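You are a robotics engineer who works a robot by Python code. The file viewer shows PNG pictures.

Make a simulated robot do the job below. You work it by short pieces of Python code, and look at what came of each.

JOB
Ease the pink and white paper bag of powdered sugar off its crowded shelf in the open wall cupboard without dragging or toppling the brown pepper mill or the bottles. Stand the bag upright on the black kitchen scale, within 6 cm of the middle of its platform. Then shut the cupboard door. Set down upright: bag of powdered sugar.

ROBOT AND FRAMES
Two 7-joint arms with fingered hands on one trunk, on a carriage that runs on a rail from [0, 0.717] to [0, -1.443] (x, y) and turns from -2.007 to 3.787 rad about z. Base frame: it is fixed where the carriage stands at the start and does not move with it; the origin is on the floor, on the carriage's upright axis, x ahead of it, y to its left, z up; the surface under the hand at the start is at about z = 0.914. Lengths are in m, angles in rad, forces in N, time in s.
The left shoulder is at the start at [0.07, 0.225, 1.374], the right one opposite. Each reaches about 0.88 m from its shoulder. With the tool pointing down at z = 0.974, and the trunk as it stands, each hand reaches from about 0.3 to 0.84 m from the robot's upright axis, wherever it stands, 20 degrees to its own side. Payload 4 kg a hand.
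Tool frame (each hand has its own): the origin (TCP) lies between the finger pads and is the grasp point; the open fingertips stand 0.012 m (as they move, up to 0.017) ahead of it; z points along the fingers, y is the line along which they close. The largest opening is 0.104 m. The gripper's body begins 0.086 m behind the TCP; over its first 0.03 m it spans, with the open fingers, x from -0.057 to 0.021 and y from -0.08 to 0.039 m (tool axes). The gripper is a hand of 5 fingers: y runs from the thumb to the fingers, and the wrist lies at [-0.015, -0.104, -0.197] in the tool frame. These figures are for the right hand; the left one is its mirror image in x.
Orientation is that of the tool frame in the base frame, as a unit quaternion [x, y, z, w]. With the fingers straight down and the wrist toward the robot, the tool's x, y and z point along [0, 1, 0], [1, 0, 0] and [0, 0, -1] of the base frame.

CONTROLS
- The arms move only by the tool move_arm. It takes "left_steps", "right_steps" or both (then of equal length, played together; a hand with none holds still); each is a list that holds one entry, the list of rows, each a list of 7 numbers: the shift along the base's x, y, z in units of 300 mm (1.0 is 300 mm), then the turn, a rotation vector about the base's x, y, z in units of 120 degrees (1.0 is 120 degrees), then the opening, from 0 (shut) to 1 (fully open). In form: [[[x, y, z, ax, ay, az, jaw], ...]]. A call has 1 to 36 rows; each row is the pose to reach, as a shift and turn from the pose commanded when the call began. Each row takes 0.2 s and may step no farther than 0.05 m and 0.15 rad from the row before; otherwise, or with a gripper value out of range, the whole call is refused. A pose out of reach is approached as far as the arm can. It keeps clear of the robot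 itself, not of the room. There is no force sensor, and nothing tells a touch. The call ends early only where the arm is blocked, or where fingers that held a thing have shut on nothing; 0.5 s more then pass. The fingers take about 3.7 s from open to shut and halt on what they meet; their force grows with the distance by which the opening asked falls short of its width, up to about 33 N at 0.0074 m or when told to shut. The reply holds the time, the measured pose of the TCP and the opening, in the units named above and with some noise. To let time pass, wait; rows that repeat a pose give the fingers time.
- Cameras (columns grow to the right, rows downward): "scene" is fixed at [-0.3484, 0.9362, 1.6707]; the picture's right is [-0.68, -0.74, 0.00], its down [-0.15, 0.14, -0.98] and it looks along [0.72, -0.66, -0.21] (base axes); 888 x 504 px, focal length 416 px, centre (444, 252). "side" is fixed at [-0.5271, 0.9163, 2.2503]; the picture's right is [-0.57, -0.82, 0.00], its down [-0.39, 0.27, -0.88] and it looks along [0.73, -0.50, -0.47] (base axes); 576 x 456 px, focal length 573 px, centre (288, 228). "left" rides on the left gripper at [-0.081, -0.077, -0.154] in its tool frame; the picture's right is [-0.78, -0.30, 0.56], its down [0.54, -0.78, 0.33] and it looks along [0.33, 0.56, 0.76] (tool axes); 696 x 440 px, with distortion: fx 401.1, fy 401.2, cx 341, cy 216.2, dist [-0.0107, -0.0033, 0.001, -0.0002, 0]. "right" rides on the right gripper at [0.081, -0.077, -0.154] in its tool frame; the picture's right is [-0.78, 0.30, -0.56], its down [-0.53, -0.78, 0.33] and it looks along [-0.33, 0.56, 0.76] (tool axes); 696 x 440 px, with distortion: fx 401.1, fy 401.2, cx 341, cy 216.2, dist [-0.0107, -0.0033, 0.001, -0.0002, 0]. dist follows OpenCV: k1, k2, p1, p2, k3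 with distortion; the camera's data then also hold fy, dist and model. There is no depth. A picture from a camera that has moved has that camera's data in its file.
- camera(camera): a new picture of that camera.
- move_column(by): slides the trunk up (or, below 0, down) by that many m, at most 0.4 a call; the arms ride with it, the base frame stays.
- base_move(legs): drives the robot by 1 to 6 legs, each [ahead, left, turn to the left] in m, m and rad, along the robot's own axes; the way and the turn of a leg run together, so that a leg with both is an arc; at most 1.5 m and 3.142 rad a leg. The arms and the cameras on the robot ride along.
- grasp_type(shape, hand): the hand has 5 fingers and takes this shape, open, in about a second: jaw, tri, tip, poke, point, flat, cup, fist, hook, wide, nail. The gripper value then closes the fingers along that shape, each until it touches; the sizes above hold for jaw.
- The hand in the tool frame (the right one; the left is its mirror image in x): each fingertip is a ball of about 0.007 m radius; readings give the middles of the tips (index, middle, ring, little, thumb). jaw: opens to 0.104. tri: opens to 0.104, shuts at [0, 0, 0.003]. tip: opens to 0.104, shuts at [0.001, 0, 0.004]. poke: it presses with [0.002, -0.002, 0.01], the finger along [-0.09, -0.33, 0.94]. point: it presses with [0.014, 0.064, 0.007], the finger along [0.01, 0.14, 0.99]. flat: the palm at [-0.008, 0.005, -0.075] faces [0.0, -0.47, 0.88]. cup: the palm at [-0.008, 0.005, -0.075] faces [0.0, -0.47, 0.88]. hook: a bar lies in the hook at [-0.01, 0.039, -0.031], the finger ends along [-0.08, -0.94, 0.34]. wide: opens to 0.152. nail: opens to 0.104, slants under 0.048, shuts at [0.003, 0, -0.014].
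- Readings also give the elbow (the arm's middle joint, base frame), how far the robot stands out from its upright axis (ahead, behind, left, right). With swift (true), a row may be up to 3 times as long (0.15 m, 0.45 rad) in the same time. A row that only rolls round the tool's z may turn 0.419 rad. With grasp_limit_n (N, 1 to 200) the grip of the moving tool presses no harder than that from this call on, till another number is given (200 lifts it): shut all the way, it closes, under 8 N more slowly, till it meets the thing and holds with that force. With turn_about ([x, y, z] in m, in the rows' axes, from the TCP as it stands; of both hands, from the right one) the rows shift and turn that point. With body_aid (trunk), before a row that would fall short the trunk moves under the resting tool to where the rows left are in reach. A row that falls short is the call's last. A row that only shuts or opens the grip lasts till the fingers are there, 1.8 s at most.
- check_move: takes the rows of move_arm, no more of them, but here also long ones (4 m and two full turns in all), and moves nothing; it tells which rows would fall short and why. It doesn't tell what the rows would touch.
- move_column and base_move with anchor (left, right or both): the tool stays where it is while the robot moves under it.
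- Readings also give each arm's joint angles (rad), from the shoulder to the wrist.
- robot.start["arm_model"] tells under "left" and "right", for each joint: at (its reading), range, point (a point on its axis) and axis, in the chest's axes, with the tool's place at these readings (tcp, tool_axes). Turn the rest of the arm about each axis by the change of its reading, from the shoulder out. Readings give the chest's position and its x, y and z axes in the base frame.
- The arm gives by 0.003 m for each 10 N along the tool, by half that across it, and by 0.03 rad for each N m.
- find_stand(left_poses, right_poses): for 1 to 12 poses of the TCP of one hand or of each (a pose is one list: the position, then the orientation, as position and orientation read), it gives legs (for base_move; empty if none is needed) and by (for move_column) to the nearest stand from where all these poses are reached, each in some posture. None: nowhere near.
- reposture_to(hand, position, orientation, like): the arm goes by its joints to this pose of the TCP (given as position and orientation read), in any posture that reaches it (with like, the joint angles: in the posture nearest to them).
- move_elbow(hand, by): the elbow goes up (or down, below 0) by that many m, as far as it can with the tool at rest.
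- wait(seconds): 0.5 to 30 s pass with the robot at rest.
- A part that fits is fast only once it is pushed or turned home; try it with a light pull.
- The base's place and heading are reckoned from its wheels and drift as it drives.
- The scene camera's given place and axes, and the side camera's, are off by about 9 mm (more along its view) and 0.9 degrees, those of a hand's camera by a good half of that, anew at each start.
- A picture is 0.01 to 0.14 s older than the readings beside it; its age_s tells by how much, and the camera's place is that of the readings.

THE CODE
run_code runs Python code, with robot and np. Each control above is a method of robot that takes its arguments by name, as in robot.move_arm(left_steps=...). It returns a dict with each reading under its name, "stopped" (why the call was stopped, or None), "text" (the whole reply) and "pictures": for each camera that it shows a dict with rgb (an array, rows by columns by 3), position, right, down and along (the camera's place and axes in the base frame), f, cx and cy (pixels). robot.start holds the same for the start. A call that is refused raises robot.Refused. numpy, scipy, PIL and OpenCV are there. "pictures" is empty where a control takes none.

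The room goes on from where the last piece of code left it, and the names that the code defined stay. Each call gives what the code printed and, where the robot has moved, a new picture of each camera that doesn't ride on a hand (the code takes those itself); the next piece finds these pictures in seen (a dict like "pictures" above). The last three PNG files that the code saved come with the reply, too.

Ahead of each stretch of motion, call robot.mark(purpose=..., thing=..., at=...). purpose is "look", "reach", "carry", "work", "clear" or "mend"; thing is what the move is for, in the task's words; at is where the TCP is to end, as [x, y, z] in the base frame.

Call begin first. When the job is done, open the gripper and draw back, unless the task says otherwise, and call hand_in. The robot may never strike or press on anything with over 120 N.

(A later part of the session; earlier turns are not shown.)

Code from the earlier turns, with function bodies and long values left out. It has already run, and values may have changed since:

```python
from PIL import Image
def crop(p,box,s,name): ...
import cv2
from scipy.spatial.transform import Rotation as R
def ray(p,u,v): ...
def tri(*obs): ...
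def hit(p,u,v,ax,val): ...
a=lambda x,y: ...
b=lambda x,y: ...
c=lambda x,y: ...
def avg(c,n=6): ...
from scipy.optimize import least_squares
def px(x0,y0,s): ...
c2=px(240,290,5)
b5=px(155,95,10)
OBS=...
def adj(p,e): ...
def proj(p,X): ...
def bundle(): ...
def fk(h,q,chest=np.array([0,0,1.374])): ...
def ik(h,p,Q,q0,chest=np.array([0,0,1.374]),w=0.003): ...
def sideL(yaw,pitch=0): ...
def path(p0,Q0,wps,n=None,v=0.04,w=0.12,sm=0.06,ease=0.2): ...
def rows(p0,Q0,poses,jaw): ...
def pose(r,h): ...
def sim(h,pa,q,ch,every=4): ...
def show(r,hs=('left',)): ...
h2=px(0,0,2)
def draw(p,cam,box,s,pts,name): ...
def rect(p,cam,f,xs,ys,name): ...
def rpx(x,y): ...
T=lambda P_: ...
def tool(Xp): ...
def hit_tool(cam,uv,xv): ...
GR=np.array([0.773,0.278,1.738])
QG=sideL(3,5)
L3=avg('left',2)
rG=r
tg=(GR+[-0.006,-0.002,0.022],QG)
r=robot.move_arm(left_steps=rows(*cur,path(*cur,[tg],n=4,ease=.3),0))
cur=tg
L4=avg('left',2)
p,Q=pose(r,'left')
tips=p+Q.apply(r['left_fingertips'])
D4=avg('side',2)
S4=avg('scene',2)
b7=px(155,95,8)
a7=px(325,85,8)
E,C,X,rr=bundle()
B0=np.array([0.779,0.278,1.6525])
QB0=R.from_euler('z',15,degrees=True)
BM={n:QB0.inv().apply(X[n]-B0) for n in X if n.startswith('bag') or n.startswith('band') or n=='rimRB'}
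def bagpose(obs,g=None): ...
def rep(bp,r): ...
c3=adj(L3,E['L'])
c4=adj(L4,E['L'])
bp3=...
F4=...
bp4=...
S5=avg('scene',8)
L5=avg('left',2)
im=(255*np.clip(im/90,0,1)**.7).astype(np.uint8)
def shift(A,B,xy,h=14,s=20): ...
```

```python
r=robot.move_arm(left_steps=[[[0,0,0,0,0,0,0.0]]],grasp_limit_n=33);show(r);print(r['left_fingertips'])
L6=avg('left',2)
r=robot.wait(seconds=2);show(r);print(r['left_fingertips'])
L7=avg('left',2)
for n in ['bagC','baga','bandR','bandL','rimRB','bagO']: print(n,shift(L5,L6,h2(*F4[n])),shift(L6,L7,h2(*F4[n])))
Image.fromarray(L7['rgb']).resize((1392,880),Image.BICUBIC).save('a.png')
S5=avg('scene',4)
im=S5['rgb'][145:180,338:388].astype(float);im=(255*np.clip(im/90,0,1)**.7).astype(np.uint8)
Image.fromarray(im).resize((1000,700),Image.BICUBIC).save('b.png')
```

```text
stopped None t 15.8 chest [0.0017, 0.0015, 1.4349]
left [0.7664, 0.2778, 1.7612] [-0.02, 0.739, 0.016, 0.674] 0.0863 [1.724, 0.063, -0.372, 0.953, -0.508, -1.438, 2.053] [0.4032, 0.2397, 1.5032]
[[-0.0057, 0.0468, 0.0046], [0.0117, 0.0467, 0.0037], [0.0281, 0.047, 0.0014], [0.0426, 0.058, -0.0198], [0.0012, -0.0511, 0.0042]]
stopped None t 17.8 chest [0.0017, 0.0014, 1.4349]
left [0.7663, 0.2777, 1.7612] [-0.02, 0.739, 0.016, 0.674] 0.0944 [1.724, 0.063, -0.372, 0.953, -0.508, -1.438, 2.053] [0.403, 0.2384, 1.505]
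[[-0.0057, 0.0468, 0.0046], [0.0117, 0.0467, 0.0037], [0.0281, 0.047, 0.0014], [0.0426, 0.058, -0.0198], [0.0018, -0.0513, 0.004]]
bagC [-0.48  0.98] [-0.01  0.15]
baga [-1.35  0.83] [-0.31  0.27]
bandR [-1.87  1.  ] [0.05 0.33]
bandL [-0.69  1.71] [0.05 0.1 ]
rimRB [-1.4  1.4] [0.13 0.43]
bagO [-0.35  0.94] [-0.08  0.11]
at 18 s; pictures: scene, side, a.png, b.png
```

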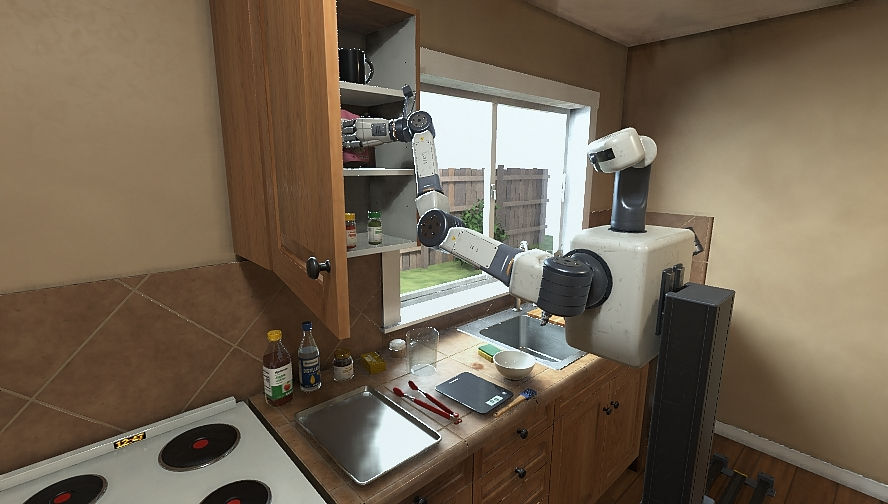

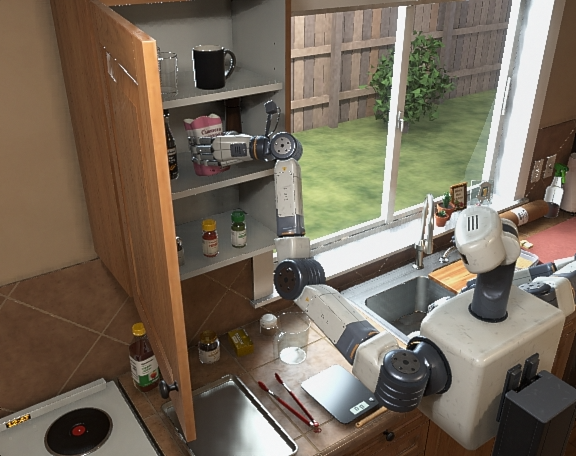

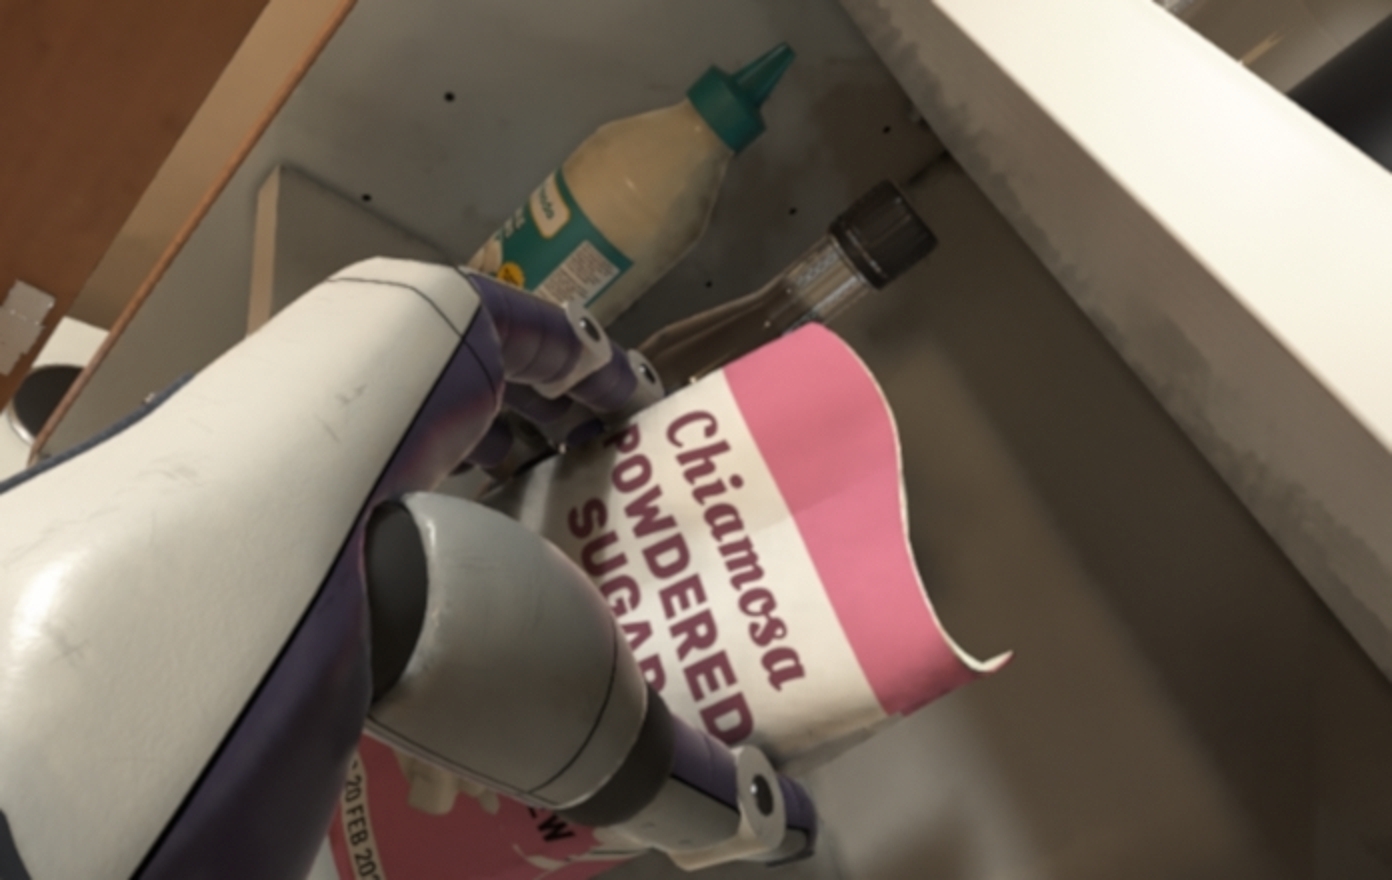

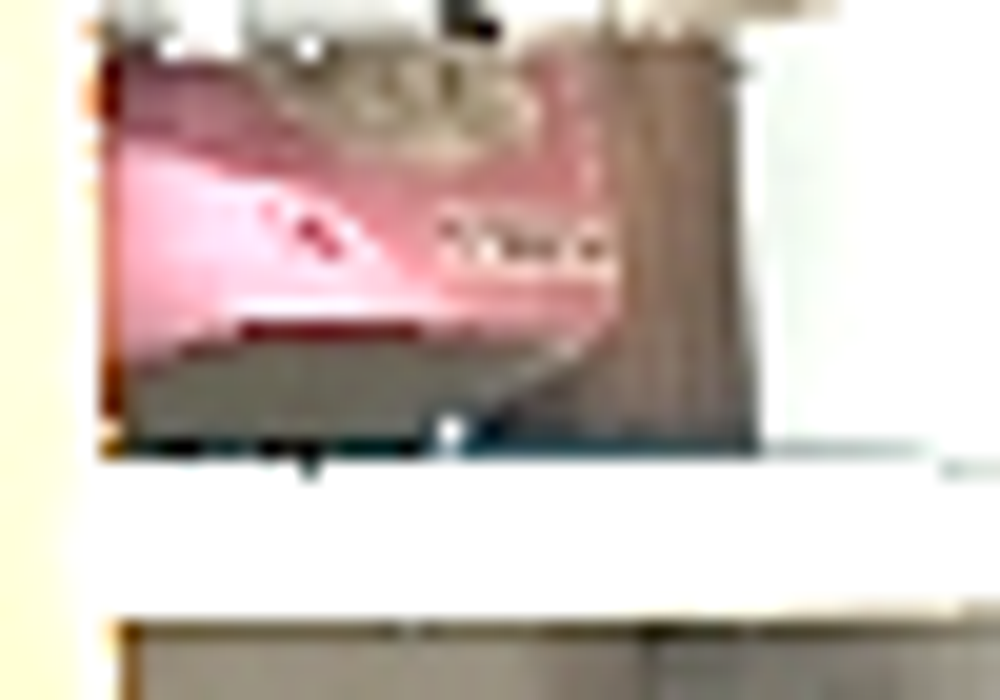

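```python
tg=(cur[0]+[-0.025,-0.005,0.012],QG)
r=robot.move_arm(left_steps=rows(*cur,path(*cur,[tg],n=4,ease=.3),0));show(r);cur=tg
L8=avg('left',1)
sh=np.array([shift(L7,L8,h2(*F4[n])) for n in ['bagC','baga','bagO','bagS']]);print(sh)
if np.abs(sh).max()<2.5:
    tg=(np.array([0.615,0.235,1.768]),sideL(-4,5))
    r=robot.move_arm(left_steps=rows(*cur,path(*cur,[tg],n=9,ease=.35),0));show(r);cur=tg
    L8=avg('left',1)
    sh=np.array([shift(L7,L8,h2(*F4[n])) for n in ['bagC','baga','bagO','bagS']]);print(sh)
print(r['left_fingertips'])
Image.fromarray(L8['rgb']).resize((1392,880),Image.BICUBIC).save('a.png')
p,Q=pose(r,'left');tips=p+Q.apply(r['left_fingertips'])
D8=avg('side',2);S8=avg('scene',2)
draw(D8,C['D'],(155,85,355,210),6,tips,'b.png')
draw(S8,C['S'],(325,75,495,185),7,tips,'c.png')
```

```text
stopped None t 19.0 chest [0.0017, 0.0013, 1.4349]
left [0.7398, 0.2701, 1.7719] [-0.02, 0.739, 0.016, 0.674] 0.0944 [1.717, 0.063, -0.365, 1.049, -0.508, -1.515, 2.004] [0.403, 0.239, 1.5025]
[[ 0.09  0.13]
 [-0.19  0.11]
 [-0.1   0.06]
 [ 0.07 -0.05]]
stopped None t 21.8 chest [0.0006, 0.0002, 1.4334]
left [0.6142, 0.2351, 1.769] [0.027, 0.738, -0.024, 0.674] 0.0945 [1.621, 0.087, -0.332, 1.613, -0.44, -1.869, 1.77] [0.4071, 0.2517, 1.4674]
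[[-0.01  0.45]
 [-1.2   0.46]
 [-0.63  0.16]
 [-1.22  0.32]]
[[-0.0057, 0.0468, 0.0046], [0.0117, 0.0467, 0.0037], [0.028, 0.0469, -0.0002], [0.0426, 0.058, -0.0198], [0.0018, -0.0513, 0.004]]
at 22 s; pictures: scene, side, a.png, b.png, c.png
```

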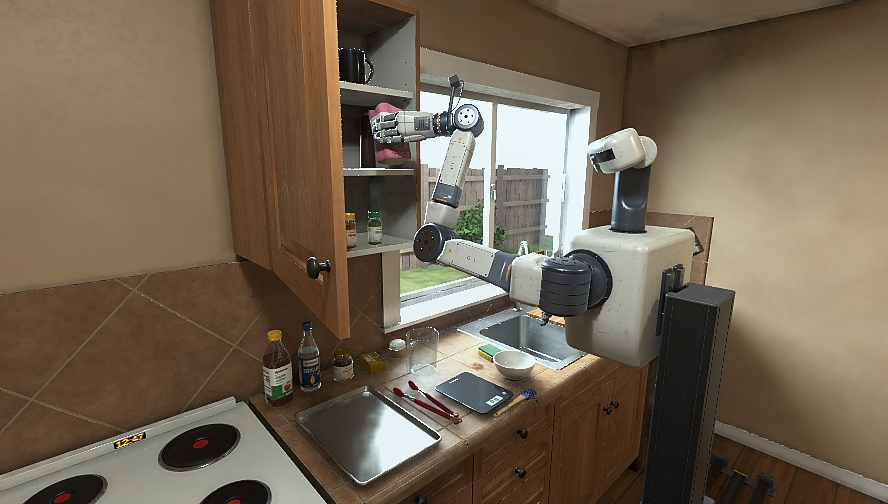

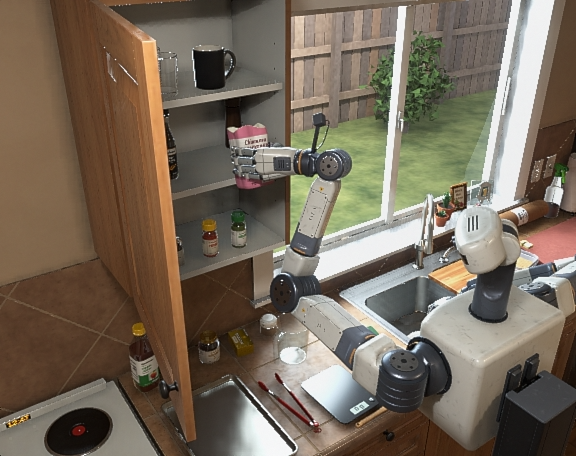

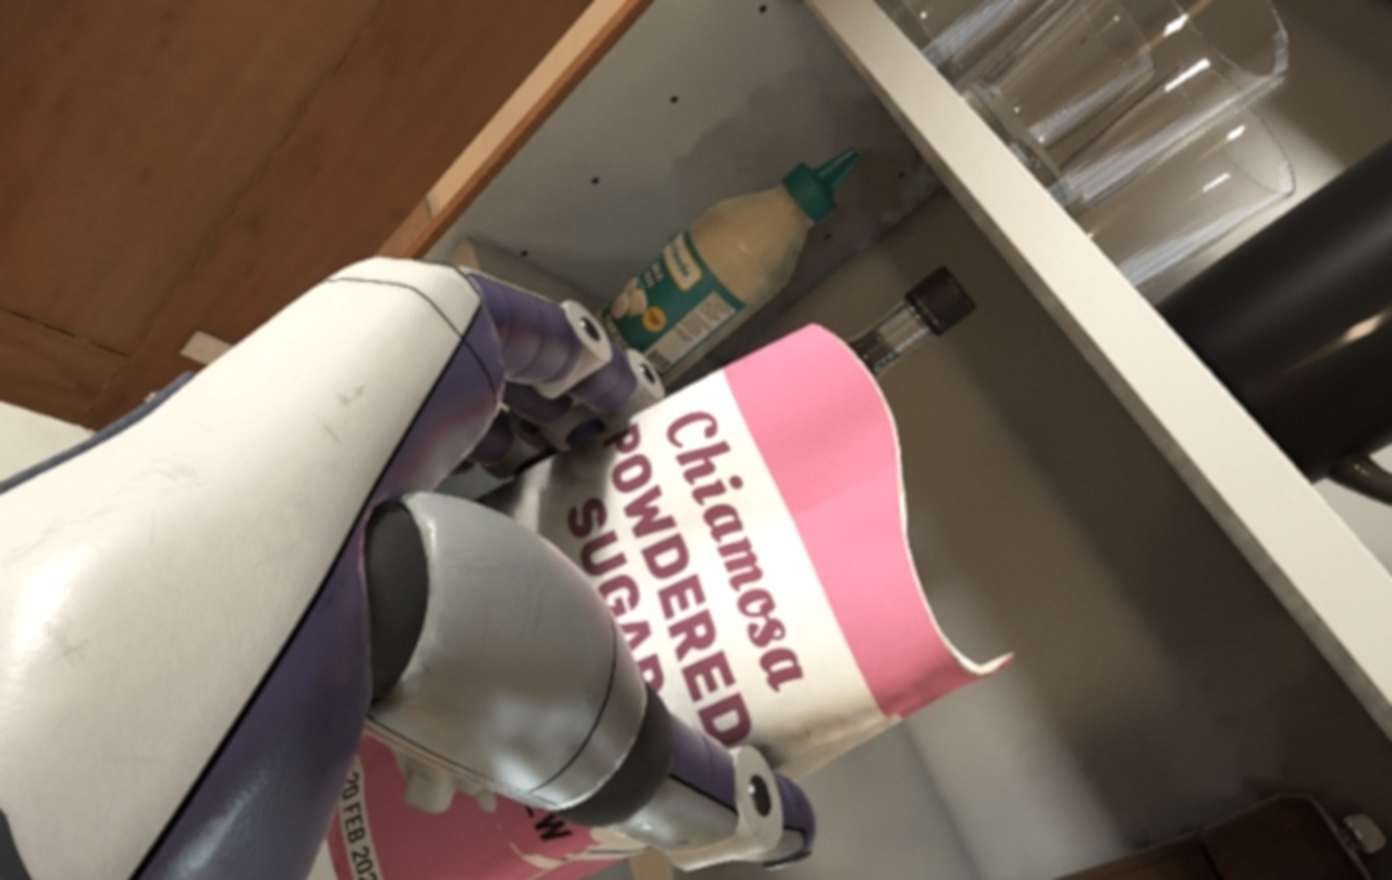

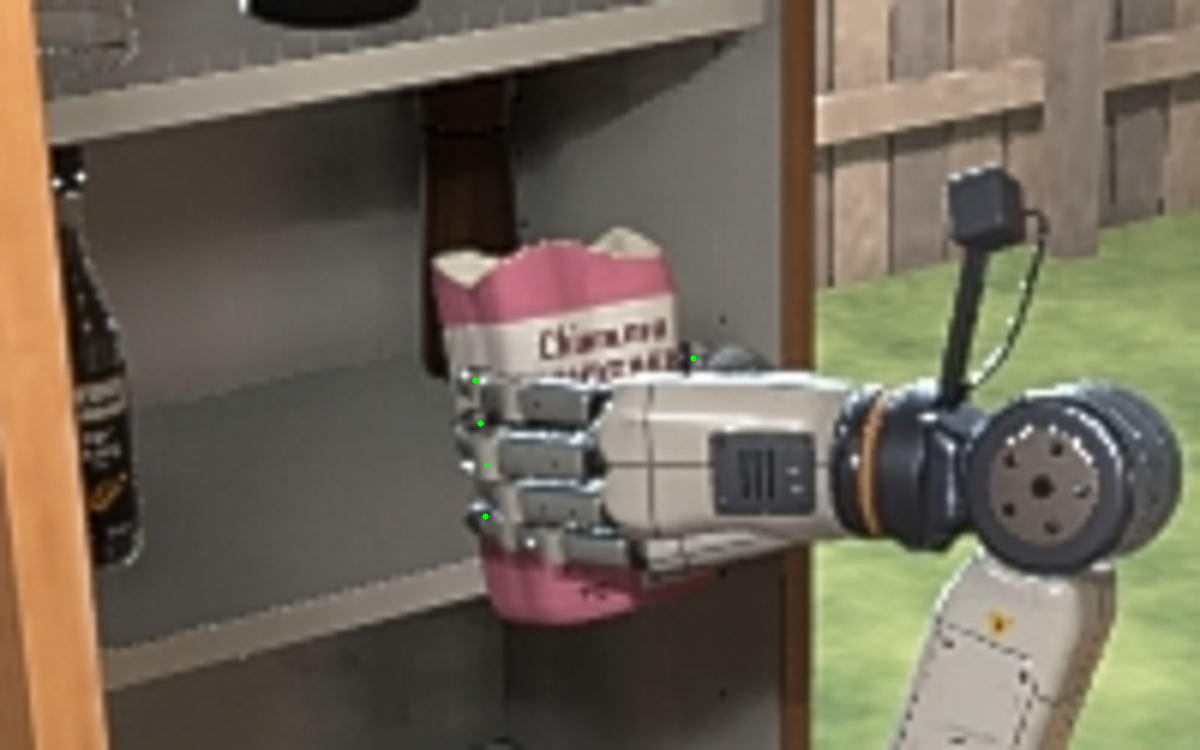

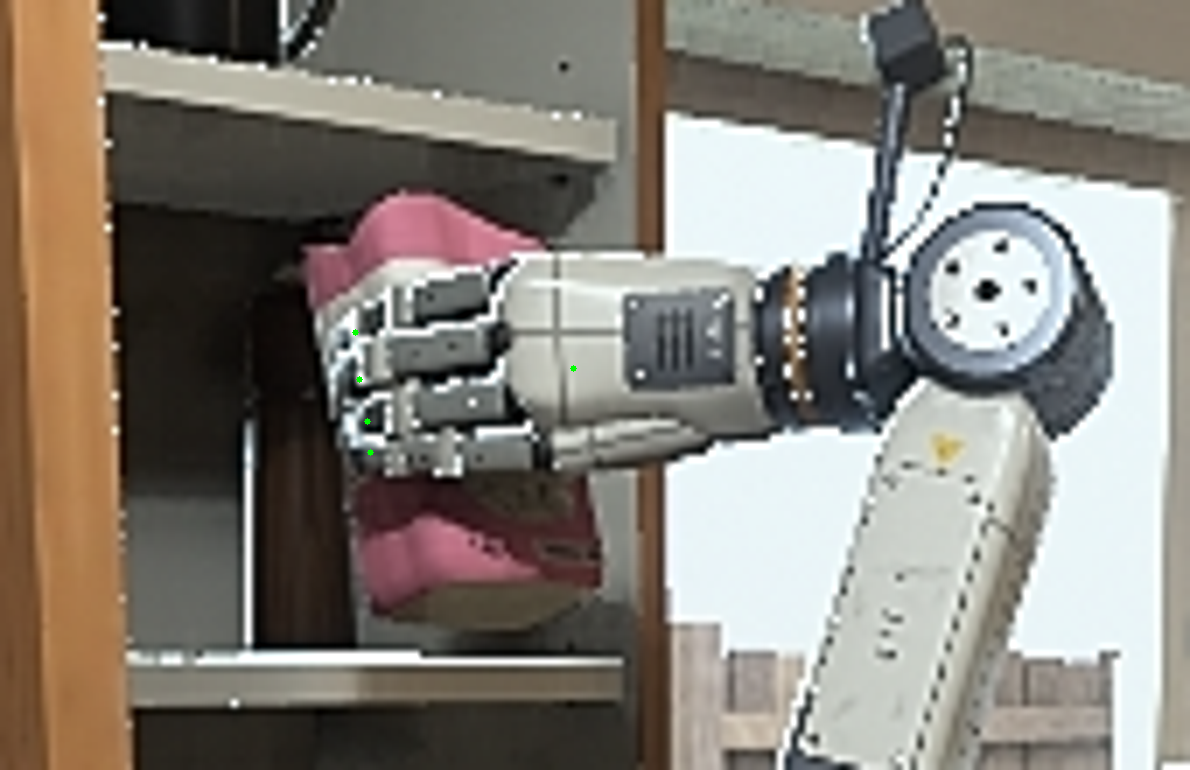

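```python
a8=px(325,75,7);b8=px(155,85,6);c8=adj(L8,E['L'])
F8=dict(bagC=(691,431),bagD=(731,722),baga=(787,672),bandR=(888,716),bandL=(722,368),rimRB=(1011,653),bagS=(589,519),bagO=(635,474))
bp8=bagpose([(c8,n,h2(*xy)) for n,xy in F8.items()]+[(C['S'],'bag1kg',a8(487,545)),(C['D'],'bag1kg',b8(597,593)),(C['D'],'rimRB',b8(620,229)),(C['D'],'bagC',b8(547,345))],g=(np.array([.6,.23,1.68]),bp4[1]));rep(bp8,r)
def inbag(cam,uv,bp,ax,val):
    o,d=ray(cam,*uv);o=bp[1].inv().apply(o-bp[0]);d=bp[1].inv().apply(d);return (o+d*(val-o[ax])/d[ax]).round(4).tolist()
print('S left side',[inbag(C['S'],a8(*xy),bp8,1,.038) for xy in [(375,612),(357,500),(310,308),(304,250),(425,590)]])
print('S right side',[inbag(C['S'],a8(*xy),bp8,1,-.04) for xy in [(525,630),(602,587)]])
print('D left side',[inbag(C['D'],b8(*xy),bp8,1,.038) for xy in [(497,615),(445,327),(433,260)]])
print('D0 left side',[inbag(C['D'],b5(*xy),(B0,QB0),1,.038) for xy in [(355,805),(328,520),(316,385)]])
def outline(bp,z,x0=-.033,x1=.022):
    t=np.linspace(0,2*np.pi,40);sx=np.sign(np.cos(t))*np.abs(np.cos(t))**.4;sy=np.sign(np.sin(t))*np.abs(np.sin(t))**.4
    return list(bp[0]+bp[1].apply(np.c_[(x0+x1)/2+(x1-x0)/2*sx,.043*sy,0*t+z]))
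draw(S8,C['S'],(355,90,435,175),11,outline(bp8,0)+outline(bp8,.121),'a.png')
draw(D8,C['D'],(215,115,295,200),11,outline(bp8,0)+outline(bp8,.121),'b.png')
draw(S8,C['S'],(380,350,560,470),6,[[x,y,.914] for x in(.34,.36,.38) for y in np.arange(-.2,.31,.05)]+[[.515,-.007,.93]],'c.png')
print('tong',X['tong1'],X['tongring'])
```

```text
rms 1.95
bottom [0.5984 0.2348 1.6746] ypr [-3.1 19.7 -0.5]
corners z [np.float64(1.6844), np.float64(1.6837), np.float64(1.6654), np.float64(1.6648)]
tips in bag [[-0.0132, 0.047, 0.1016], [-0.0097, 0.0471, 0.0845], [-0.0094, 0.0475, 0.0678], [-0.0245, 0.0592, 0.0489], [-0.0136, -0.051, 0.0927]]
S left side [[0.0283, 0.038, 0.0065], [0.024, 0.038, 0.0503], [0.0281, 0.038, 0.1302], [0.0235, 0.038, 0.1519], [-0.0092, 0.038, 0.0017]]
S right side [[0.0421, -0.04, 0.0039], [-0.0152, -0.04, 0.0012]]
D left side [[0.0321, 0.038, 0.0034], [0.0261, 0.038, 0.1238], [0.0247, 0.038, 0.1511]]
D0 left side [[0.0285, 0.038, 0.0013], [0.0299, 0.038, 0.0813], [0.0302, 0.038, 0.1179]]
tong [0.69811218 0.18654663 0.93130263] [0.43519464 0.14457171 0.92141161]
at 22 s; pictures: a.png, b.png, c.png
```

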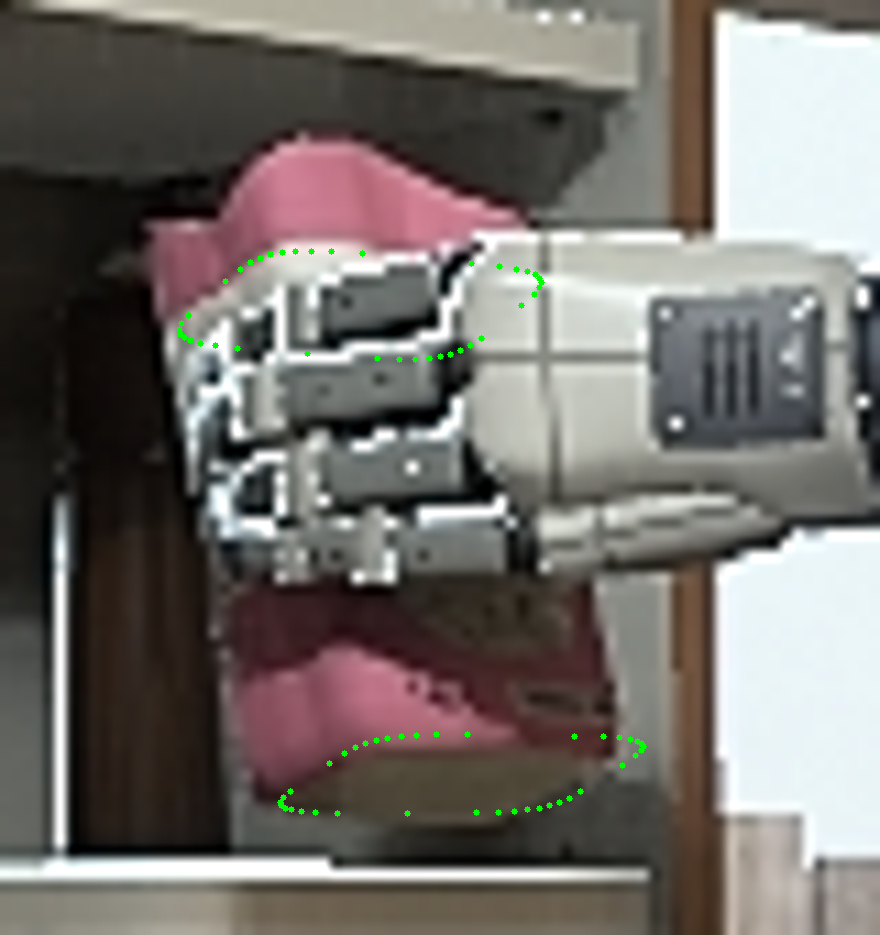

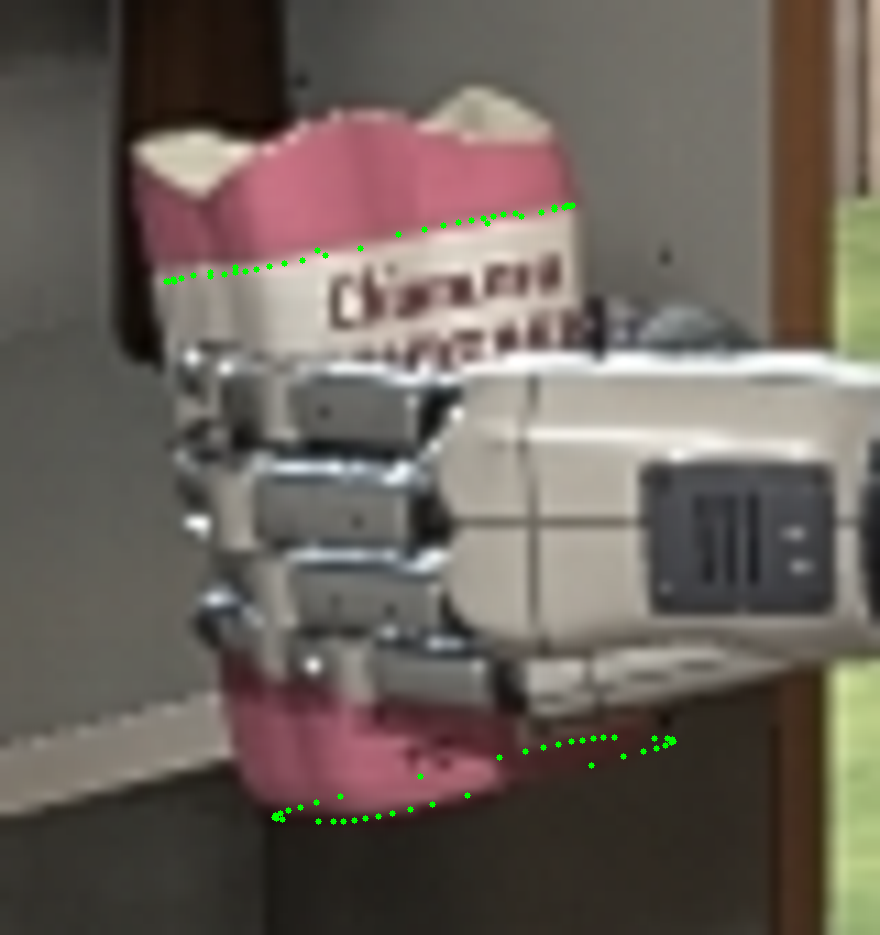

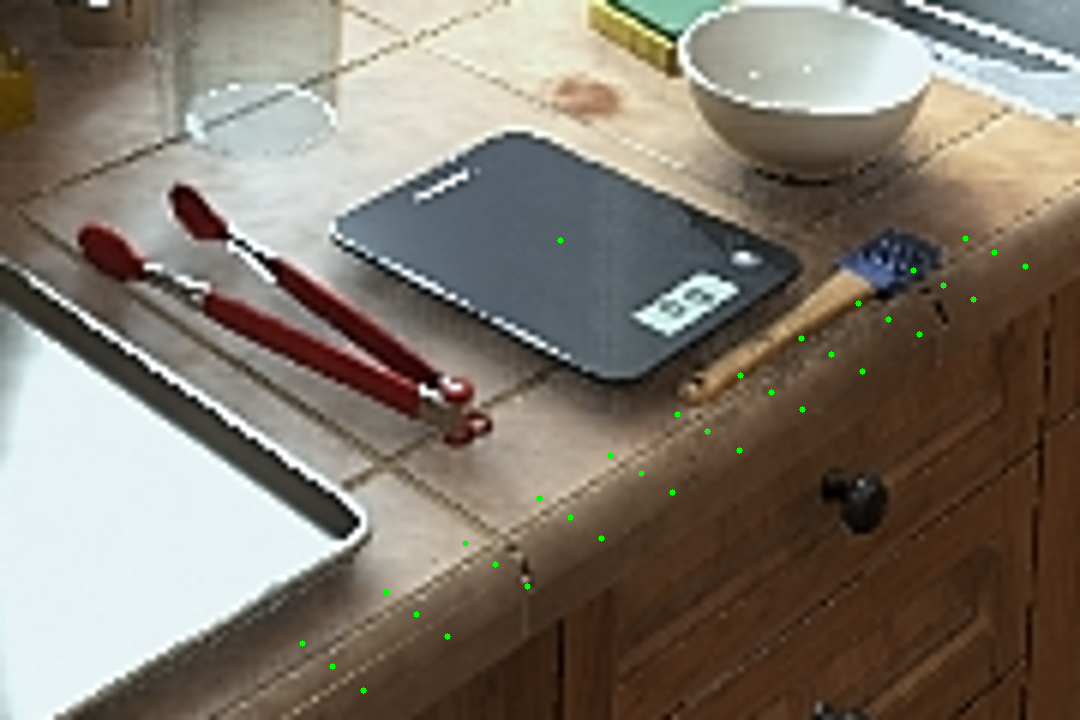

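```python
p,Q=pose(r,'left');BT=(Q.inv().apply(bp8[0]-p),Q.inv()*bp8[1])
QP=sideL(-48,-6);tg=(np.array([0.517,-0.005,1.05]),QP)
print('bag bottom',tg[0]+QP.apply(BT[0]),(QP*BT[1]).as_euler('ZYX',degrees=True))
pa=path(*cur,[([0.56,0.11,1.42],sideL(-34,-5)),tg],n=30,ease=.3,sm=.12)
ck=robot.check_move(left_steps=rows(*cur,pa,0));print(ck['text'])
if 'every row is in reach' in ck['text']:
    robot.mark(purpose='carry',thing='bag of powdered sugar',at=[0.515,-0.003,1.018])
    r=robot.move_arm(left_steps=rows(*cur,pa,0));show(r,('left','right'));cur=tg
    L9=avg('left',2);print(r['left_fingertips'])
    print(np.array([shift(L8,L9,h2(*F8[n])) for n in ['bagC','baga','bagO','bagS']]))
    Image.fromarray(L9['rgb']).resize((1392,880),Image.BICUBIC).save('a.png')
    p,Q=pose(r,'left');bp9=(p+Q.apply(BT[0]),Q*BT[1])
    D9=avg('side',2);S9=avg('scene',2)
    draw(D9,C['D'],(280,320,400,440),8,outline(bp9,0,-.03,.028)[::2],'b.png')
    draw(S9,C['S'],(420,315,550,435),8,outline(bp9,0,-.03,.028)[::2],'c.png')
```

```text
bag bottom [ 0.51776269 -0.00813448  0.95432368] [-47.00018132   8.55524098  -0.74783519]
left hand would fall short: row 24, 25, 26, 27, 28, 29, 30 (row 24: the arm would meet the robot's body; short by 0.026 m and 0.017 rad; another posture of the arm reaches the last pose; with body_aid the robot looks for a place from which the rows are in reach)
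left fingertips at the last pose, as now bent (base frame): [[0.553, 0.023, 1.056], [0.555, 0.022, 1.039], [0.553, 0.024, 1.023], [0.549, 0.045, 1.006], [0.481, -0.042, 1.049]]
at 22 s; pictures: scene, side
```

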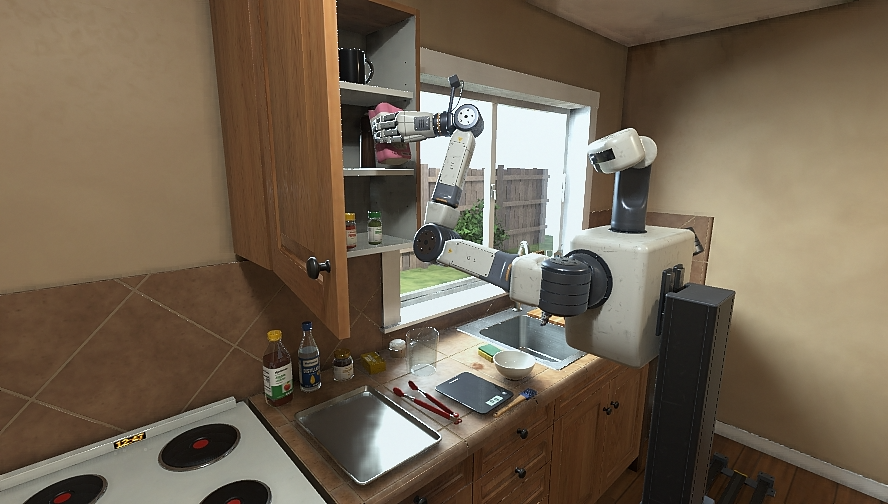

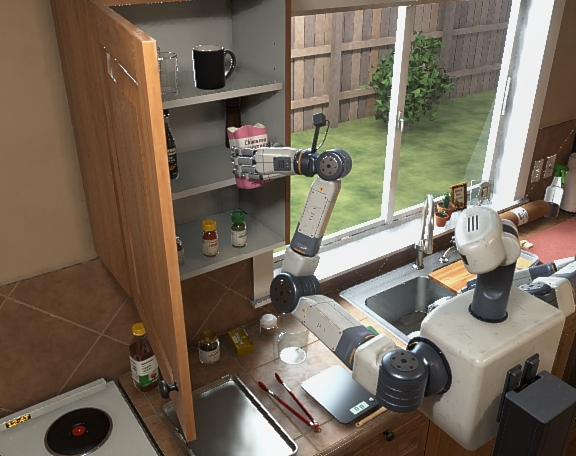

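```python
for yaw in [-52,-58,-64,-70,-78]:
  for mid,my in [([0.56,0.11,1.42],-40),([0.58,0.17,1.35],-55)]:
    pa=path(*cur,[(mid,sideL(my,-5)),([0.522,0.0,1.05],sideL(yaw,-6))],n=30,ease=.3,sm=.12)+[(np.array([.52,0.003,1.015]),sideL(yaw,-6))]
    print(yaw,mid,robot.check_move(left_steps=rows(*cur,pa,0))['text'].split('\n')[0][:170])
```

```text
-52 [0.56, 0.11, 1.42] left hand would fall short: row 24 (row 24: the arm would meet the robot's body; short by 0.008 m and 0.0 rad; another posture of the arm reaches the last pose; with body
-52 [0.58, 0.17, 1.35] every row is in reach
-58 [0.56, 0.11, 1.42] every row is in reach
-58 [0.58, 0.17, 1.35] every row is in reach
-64 [0.56, 0.11, 1.42] every row is in reach
-64 [0.58, 0.17, 1.35] every row is in reach
-70 [0.56, 0.11, 1.42] every row is in reach
-70 [0.58, 0.17, 1.35] every row is in reach
-78 [0.56, 0.11, 1.42] every row is in reach
-78 [0.58, 0.17, 1.35] every row is in reach
at 22 s; pictures: scene, side
```

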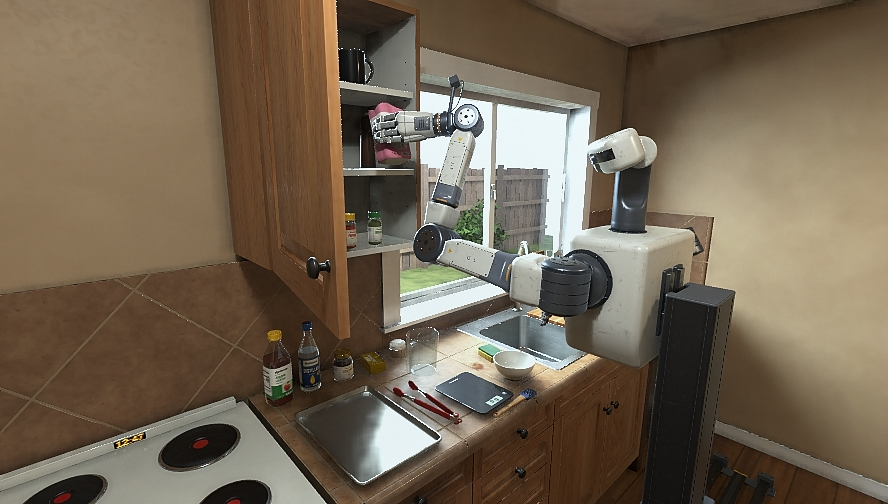

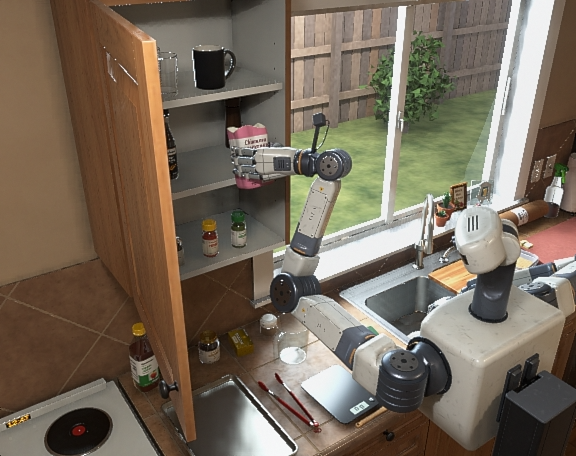

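```python
QP=sideL(-58,-6);tg=(np.array([0.520,-0.003,1.05]),QP)
pa=path(*cur,[([0.58,0.17,1.35],sideL(-52,-5)),tg],n=30,ease=.3,sm=.12)
ck=robot.check_move(left_steps=rows(*cur,pa,0));print(ck['text'])
if 'every row is in reach' in ck['text']:
    robot.mark(purpose='carry',thing='bag of powdered sugar',at=[0.517,0.0,1.018])
    r=robot.move_arm(left_steps=rows(*cur,pa,0));show(r,('left','right'));cur=tg
    L9=avg('left',2);print(r['left_fingertips'])
    print(np.array([shift(L8,L9,h2(*F8[n])) for n in ['bagC','baga','bagO','bagS']]))
    Image.fromarray(L9['rgb']).resize((1392,880),Image.BICUBIC).save('a.png')
    p,Q=pose(r,'left');bp9=(p+Q.apply(BT[0]),Q*BT[1])
    D9=avg('side',2);S9=avg('scene',2)
    draw(D9,C['D'],(280,320,400,440),8,outline(bp9,0,-.03,.028)[::2],'b.png')
    draw(S9,C['S'],(420,315,550,435),8,outline(bp9,0,-.03,.028)[::2],'c.png')
```

```text
every row is in reach
left fingertips at the last pose, as now bent (base frame): [[0.56, 0.018, 1.056], [0.562, 0.017, 1.039], [0.561, 0.019, 1.023], [0.56, 0.04, 1.006], [0.478, -0.034, 1.049]]
stopped None t 29.0 chest [0.0018, -0.0008, 1.4338]
left [0.5192, -0.0035, 1.0505] [0.324, 0.589, -0.36, 0.647] 0.0877 [-0.159, -0.005, -0.353, 1.534, -0.073, 0.258, 1.648] [0.0327, 0.2171, 1.0959]
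right [0.4308, -0.3594, 1.0795] [0.707, 0.707, -0.001, 0.0] 0.1038 [1.129, 1.511, -1.679, 2.203, -2.587, 0.768, -1.983] [0.1054, -0.5608, 1.4133]
[[-0.0036, 0.0455, 0.0052], [0.0113, 0.0469, 0.0054], [0.0278, 0.0461, 0.0004], [0.0426, 0.058, -0.0198], [0.0021, -0.0506, 0.0041]]
[[  18.53   14.4 ]
 [ -33.63 -110.27]
 [   2.57   -0.43]
 [   6.1     8.28]]
at 29 s; pictures: scene, side, a.png, b.png, c.png
```

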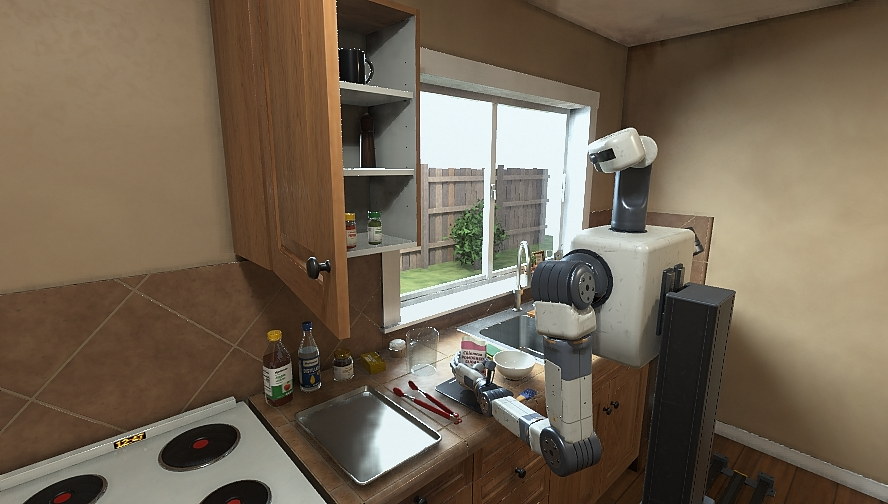

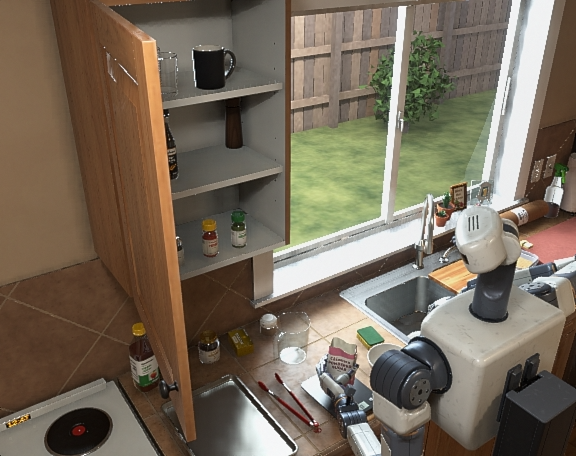

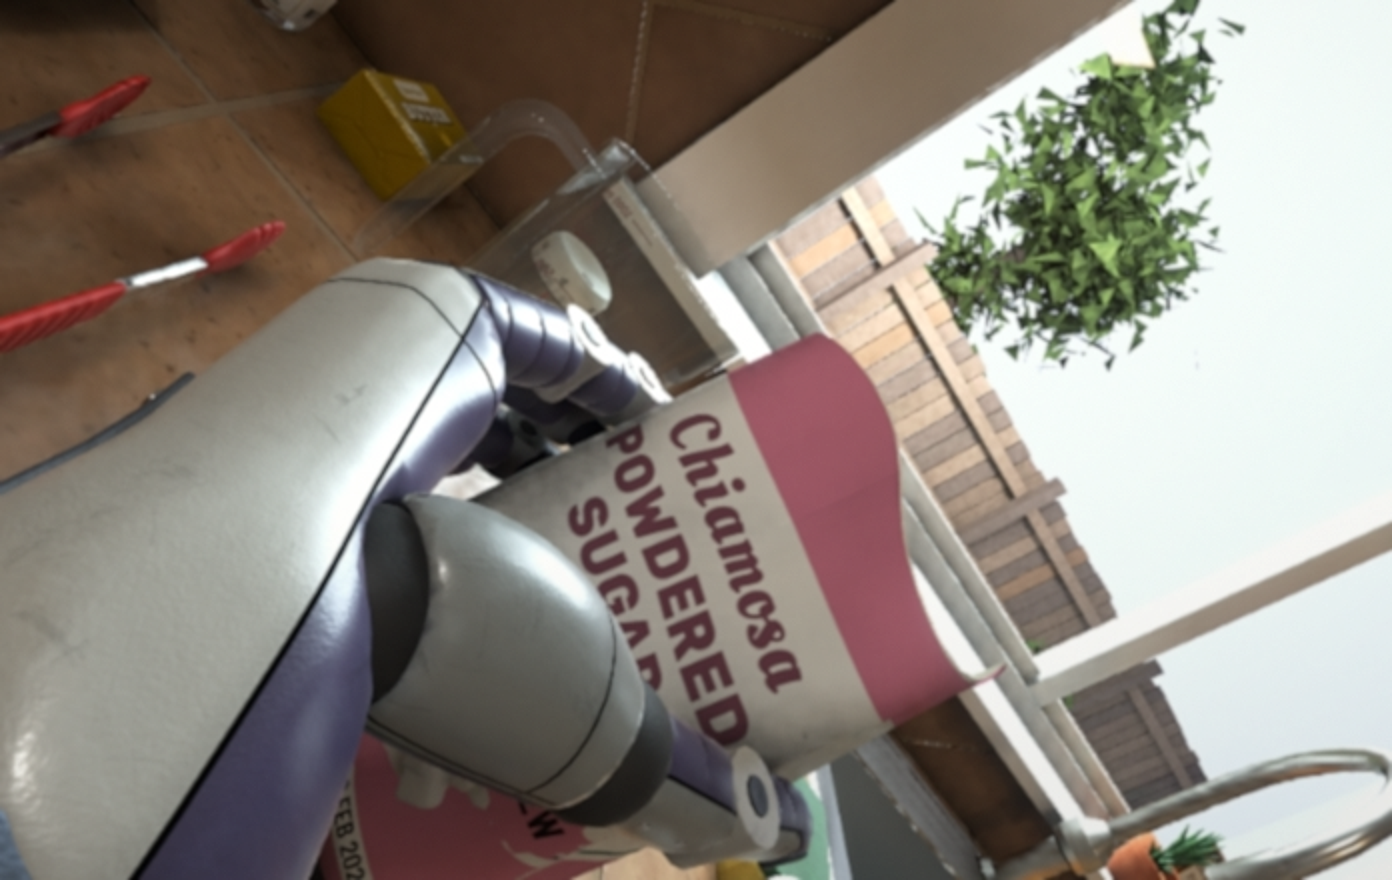

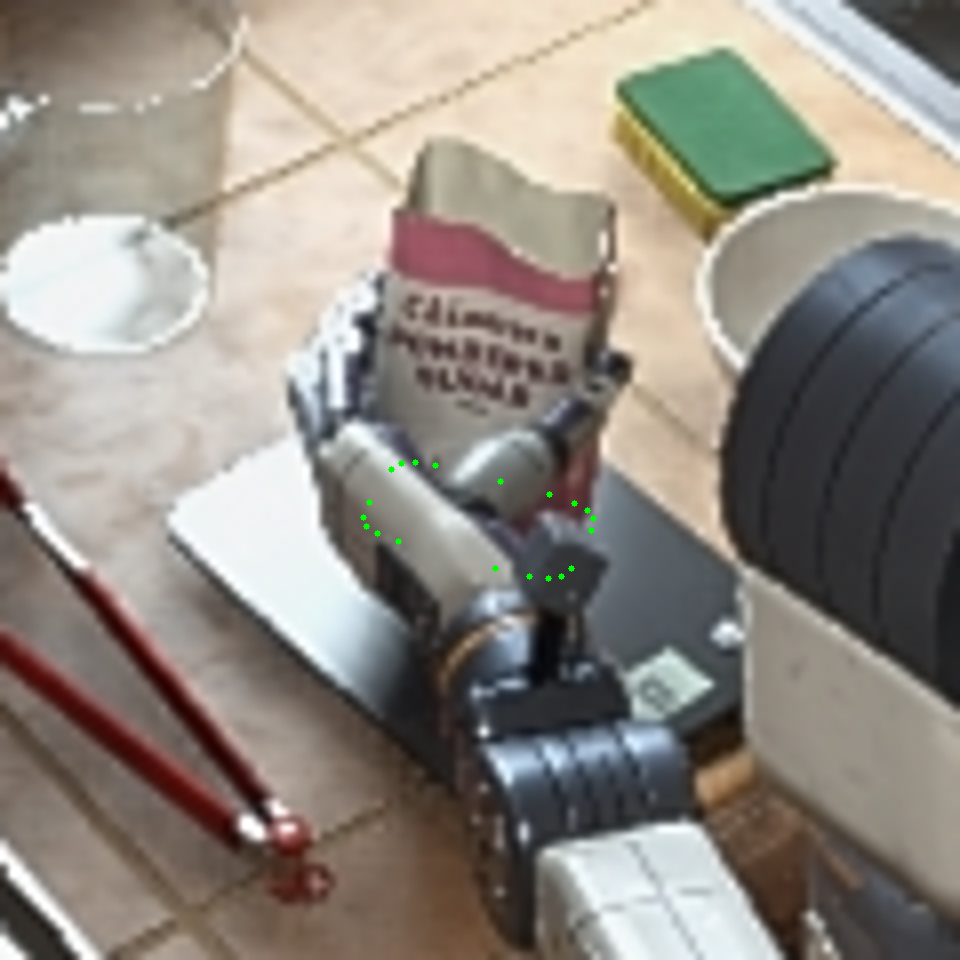

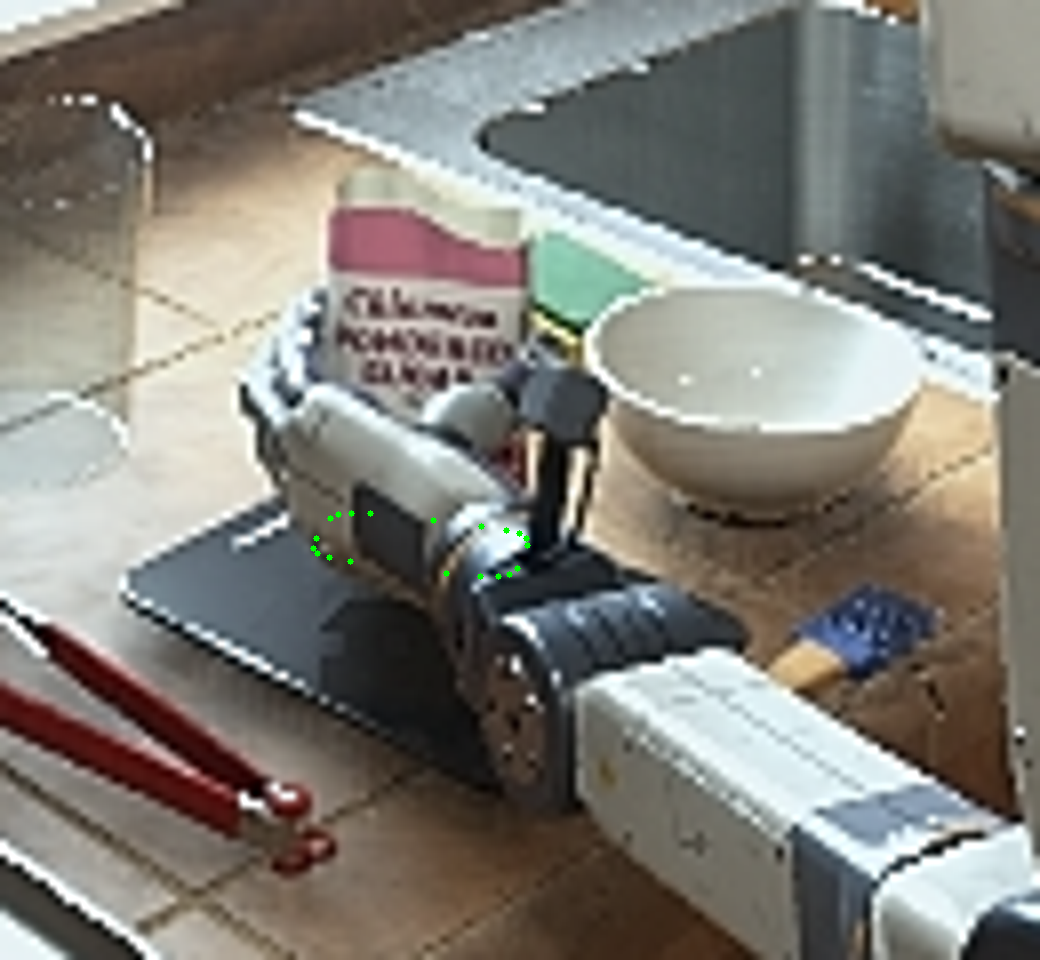

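```python
BM['FEB']=np.array(inbag(C['L2'],h2(439,838),(B0,QB0),0,-.033));BM['W']=np.array(inbag(C['L1'],h2(874,790),(B0,QB0),0,-.029));print(BM['FEB'],BM['W'])
c9=adj(L9,E['L']);a9=px(420,315,8);b9=px(280,320,8)
F9=dict(bagC=(695,433),bagD=(725,722),baga=(781,675),bandR=(884,722),bandL=(728,373),rimRB=(1004,666),bagS=(589,517),bagO=(635,474),FEB=(347,818),W=(546,826))
o9=[(c9,n,h2(*xy)) for n,xy in F9.items()]
bpa=bagpose(o9,g=bp9);rep(bpa,r)
bpb=bagpose(o9+[(C['D'],'bagdot',b9(473,407)),(C['D'],'rimRB',b9(612,200)),(C['D'],'bagC',b9(413,307)),(C['S'],'bagC',a9(357,302))],g=bp9);rep(bpb,r)
print('ref upright L3');rep(bagpose([(c3,n,h2(*xy)) for n,xy in dict(bagC=(652,421),bagD=(735,733),baga=(779,681),bandR=(889,711),bandL=(679,343),rimRB=(1050,603),bagS=(572,530),bagO=(607,476),FEB=(433,830)).items()]),rG)
print('tong tip',tri((c9,*h2(284,226)),(C['R0'],232,122)),tri((C['D'],*c2(180,415)),(C['R0'],232,122)))
```

```text
[-0.033  -0.0203  0.0136] [-0.029  -0.0386  0.0533]
rms 1.75
bottom [ 0.5186 -0.0055  0.9535] ypr [-57.5  10.2   0. ]
corners z [np.float64(0.9585), np.float64(0.9585), np.float64(0.9486), np.float64(0.9486)]
tips in bag [[-0.0141, 0.0472, 0.0999], [-0.0099, 0.0485, 0.0856], [-0.0102, 0.0476, 0.0683], [-0.0256, 0.0596, 0.0486], [-0.0144, -0.0489, 0.0945]]
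rms 1.53
bottom [ 0.5186 -0.0057  0.9535] ypr [-57.  10.  -0.]
corners z [np.float64(0.9584), np.float64(0.9584), np.float64(0.9487), np.float64(0.9487)]
tips in bag [[-0.0134, 0.0471, 0.1], [-0.0093, 0.0484, 0.0857], [-0.0097, 0.0476, 0.0685], [-0.025, 0.0598, 0.0488], [-0.0146, -0.049, 0.0944]]
ref upright L3
rms 0.93
bottom [0.7814 0.2768 1.6501] ypr [11.9  1.7 -1.5]
corners z [np.float64(1.6519), np.float64(1.6499), np.float64(1.6502), np.float64(1.6482)]
tips in bag [[0.0005, 0.0466, 0.0961], [-0.0018, 0.0482, 0.0806], [-0.007, 0.0481, 0.0638], [-0.0255, 0.0603, 0.0503], [-0.0187, -0.0545, 0.0868]]
tong tip (array([0.6952, 0.1193, 0.9391]), [0.0004, 0.0004]) (array([0.6993, 0.1188, 0.9331]), [0.0006, 0.0006])
at 29 s; pictures: none, as the robot has not moved
```

```python
bk=np.array([-0.545,0.839,0]);dn=np.array([0,0,-1.])
tg=(cur[0]+0.0145*bk+0.0275*dn,sideL(-58,-8))
pa=[(cur[0]+dn*d+bk*b_,sideL(-58,pt)) for d,b_,pt in [(.005,0,-6.5),(.011,0,-7),(.016,0,-7.5),(.020,0,-8),(.0225,.002,-8),(.0245,.006,-8),(.026,.010,-8),(.027,.013,-8)]]+[tg]
r=robot.move_arm(left_steps=rows(*cur,pa,0));show(r);cur=tg
L10=avg('left',2);print(r['left_fingertips'])
Image.fromarray(L10['rgb']).resize((1392,880),Image.BICUBIC).save('a.png')
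D10=avg('side',2);S10=avg('scene',2)
draw(D10,C['D'],(280,320,400,440),8,[],'b.png')
draw(S10,C['S'],(420,315,550,435),8,[],'c.png')
```

```text
stopped None t 31.0 chest [0.0007, -0.0004, 1.4333]
left [0.5131, 0.0072, 1.026] [0.318, 0.57, -0.366, 0.663] 0.0878 [-0.141, 0.01, -0.347, 1.41, -0.049, 0.417, 1.665] [0.0427, 0.2245, 1.098]
[[-0.0051, 0.0452, 0.0057], [0.0114, 0.0462, 0.005], [0.0278, 0.0461, 0.0004], [0.0426, 0.058, -0.0198], [0.0024, -0.0507, 0.0037]]
at 31 s; pictures: scene, side, a.png, b.png, c.png
```

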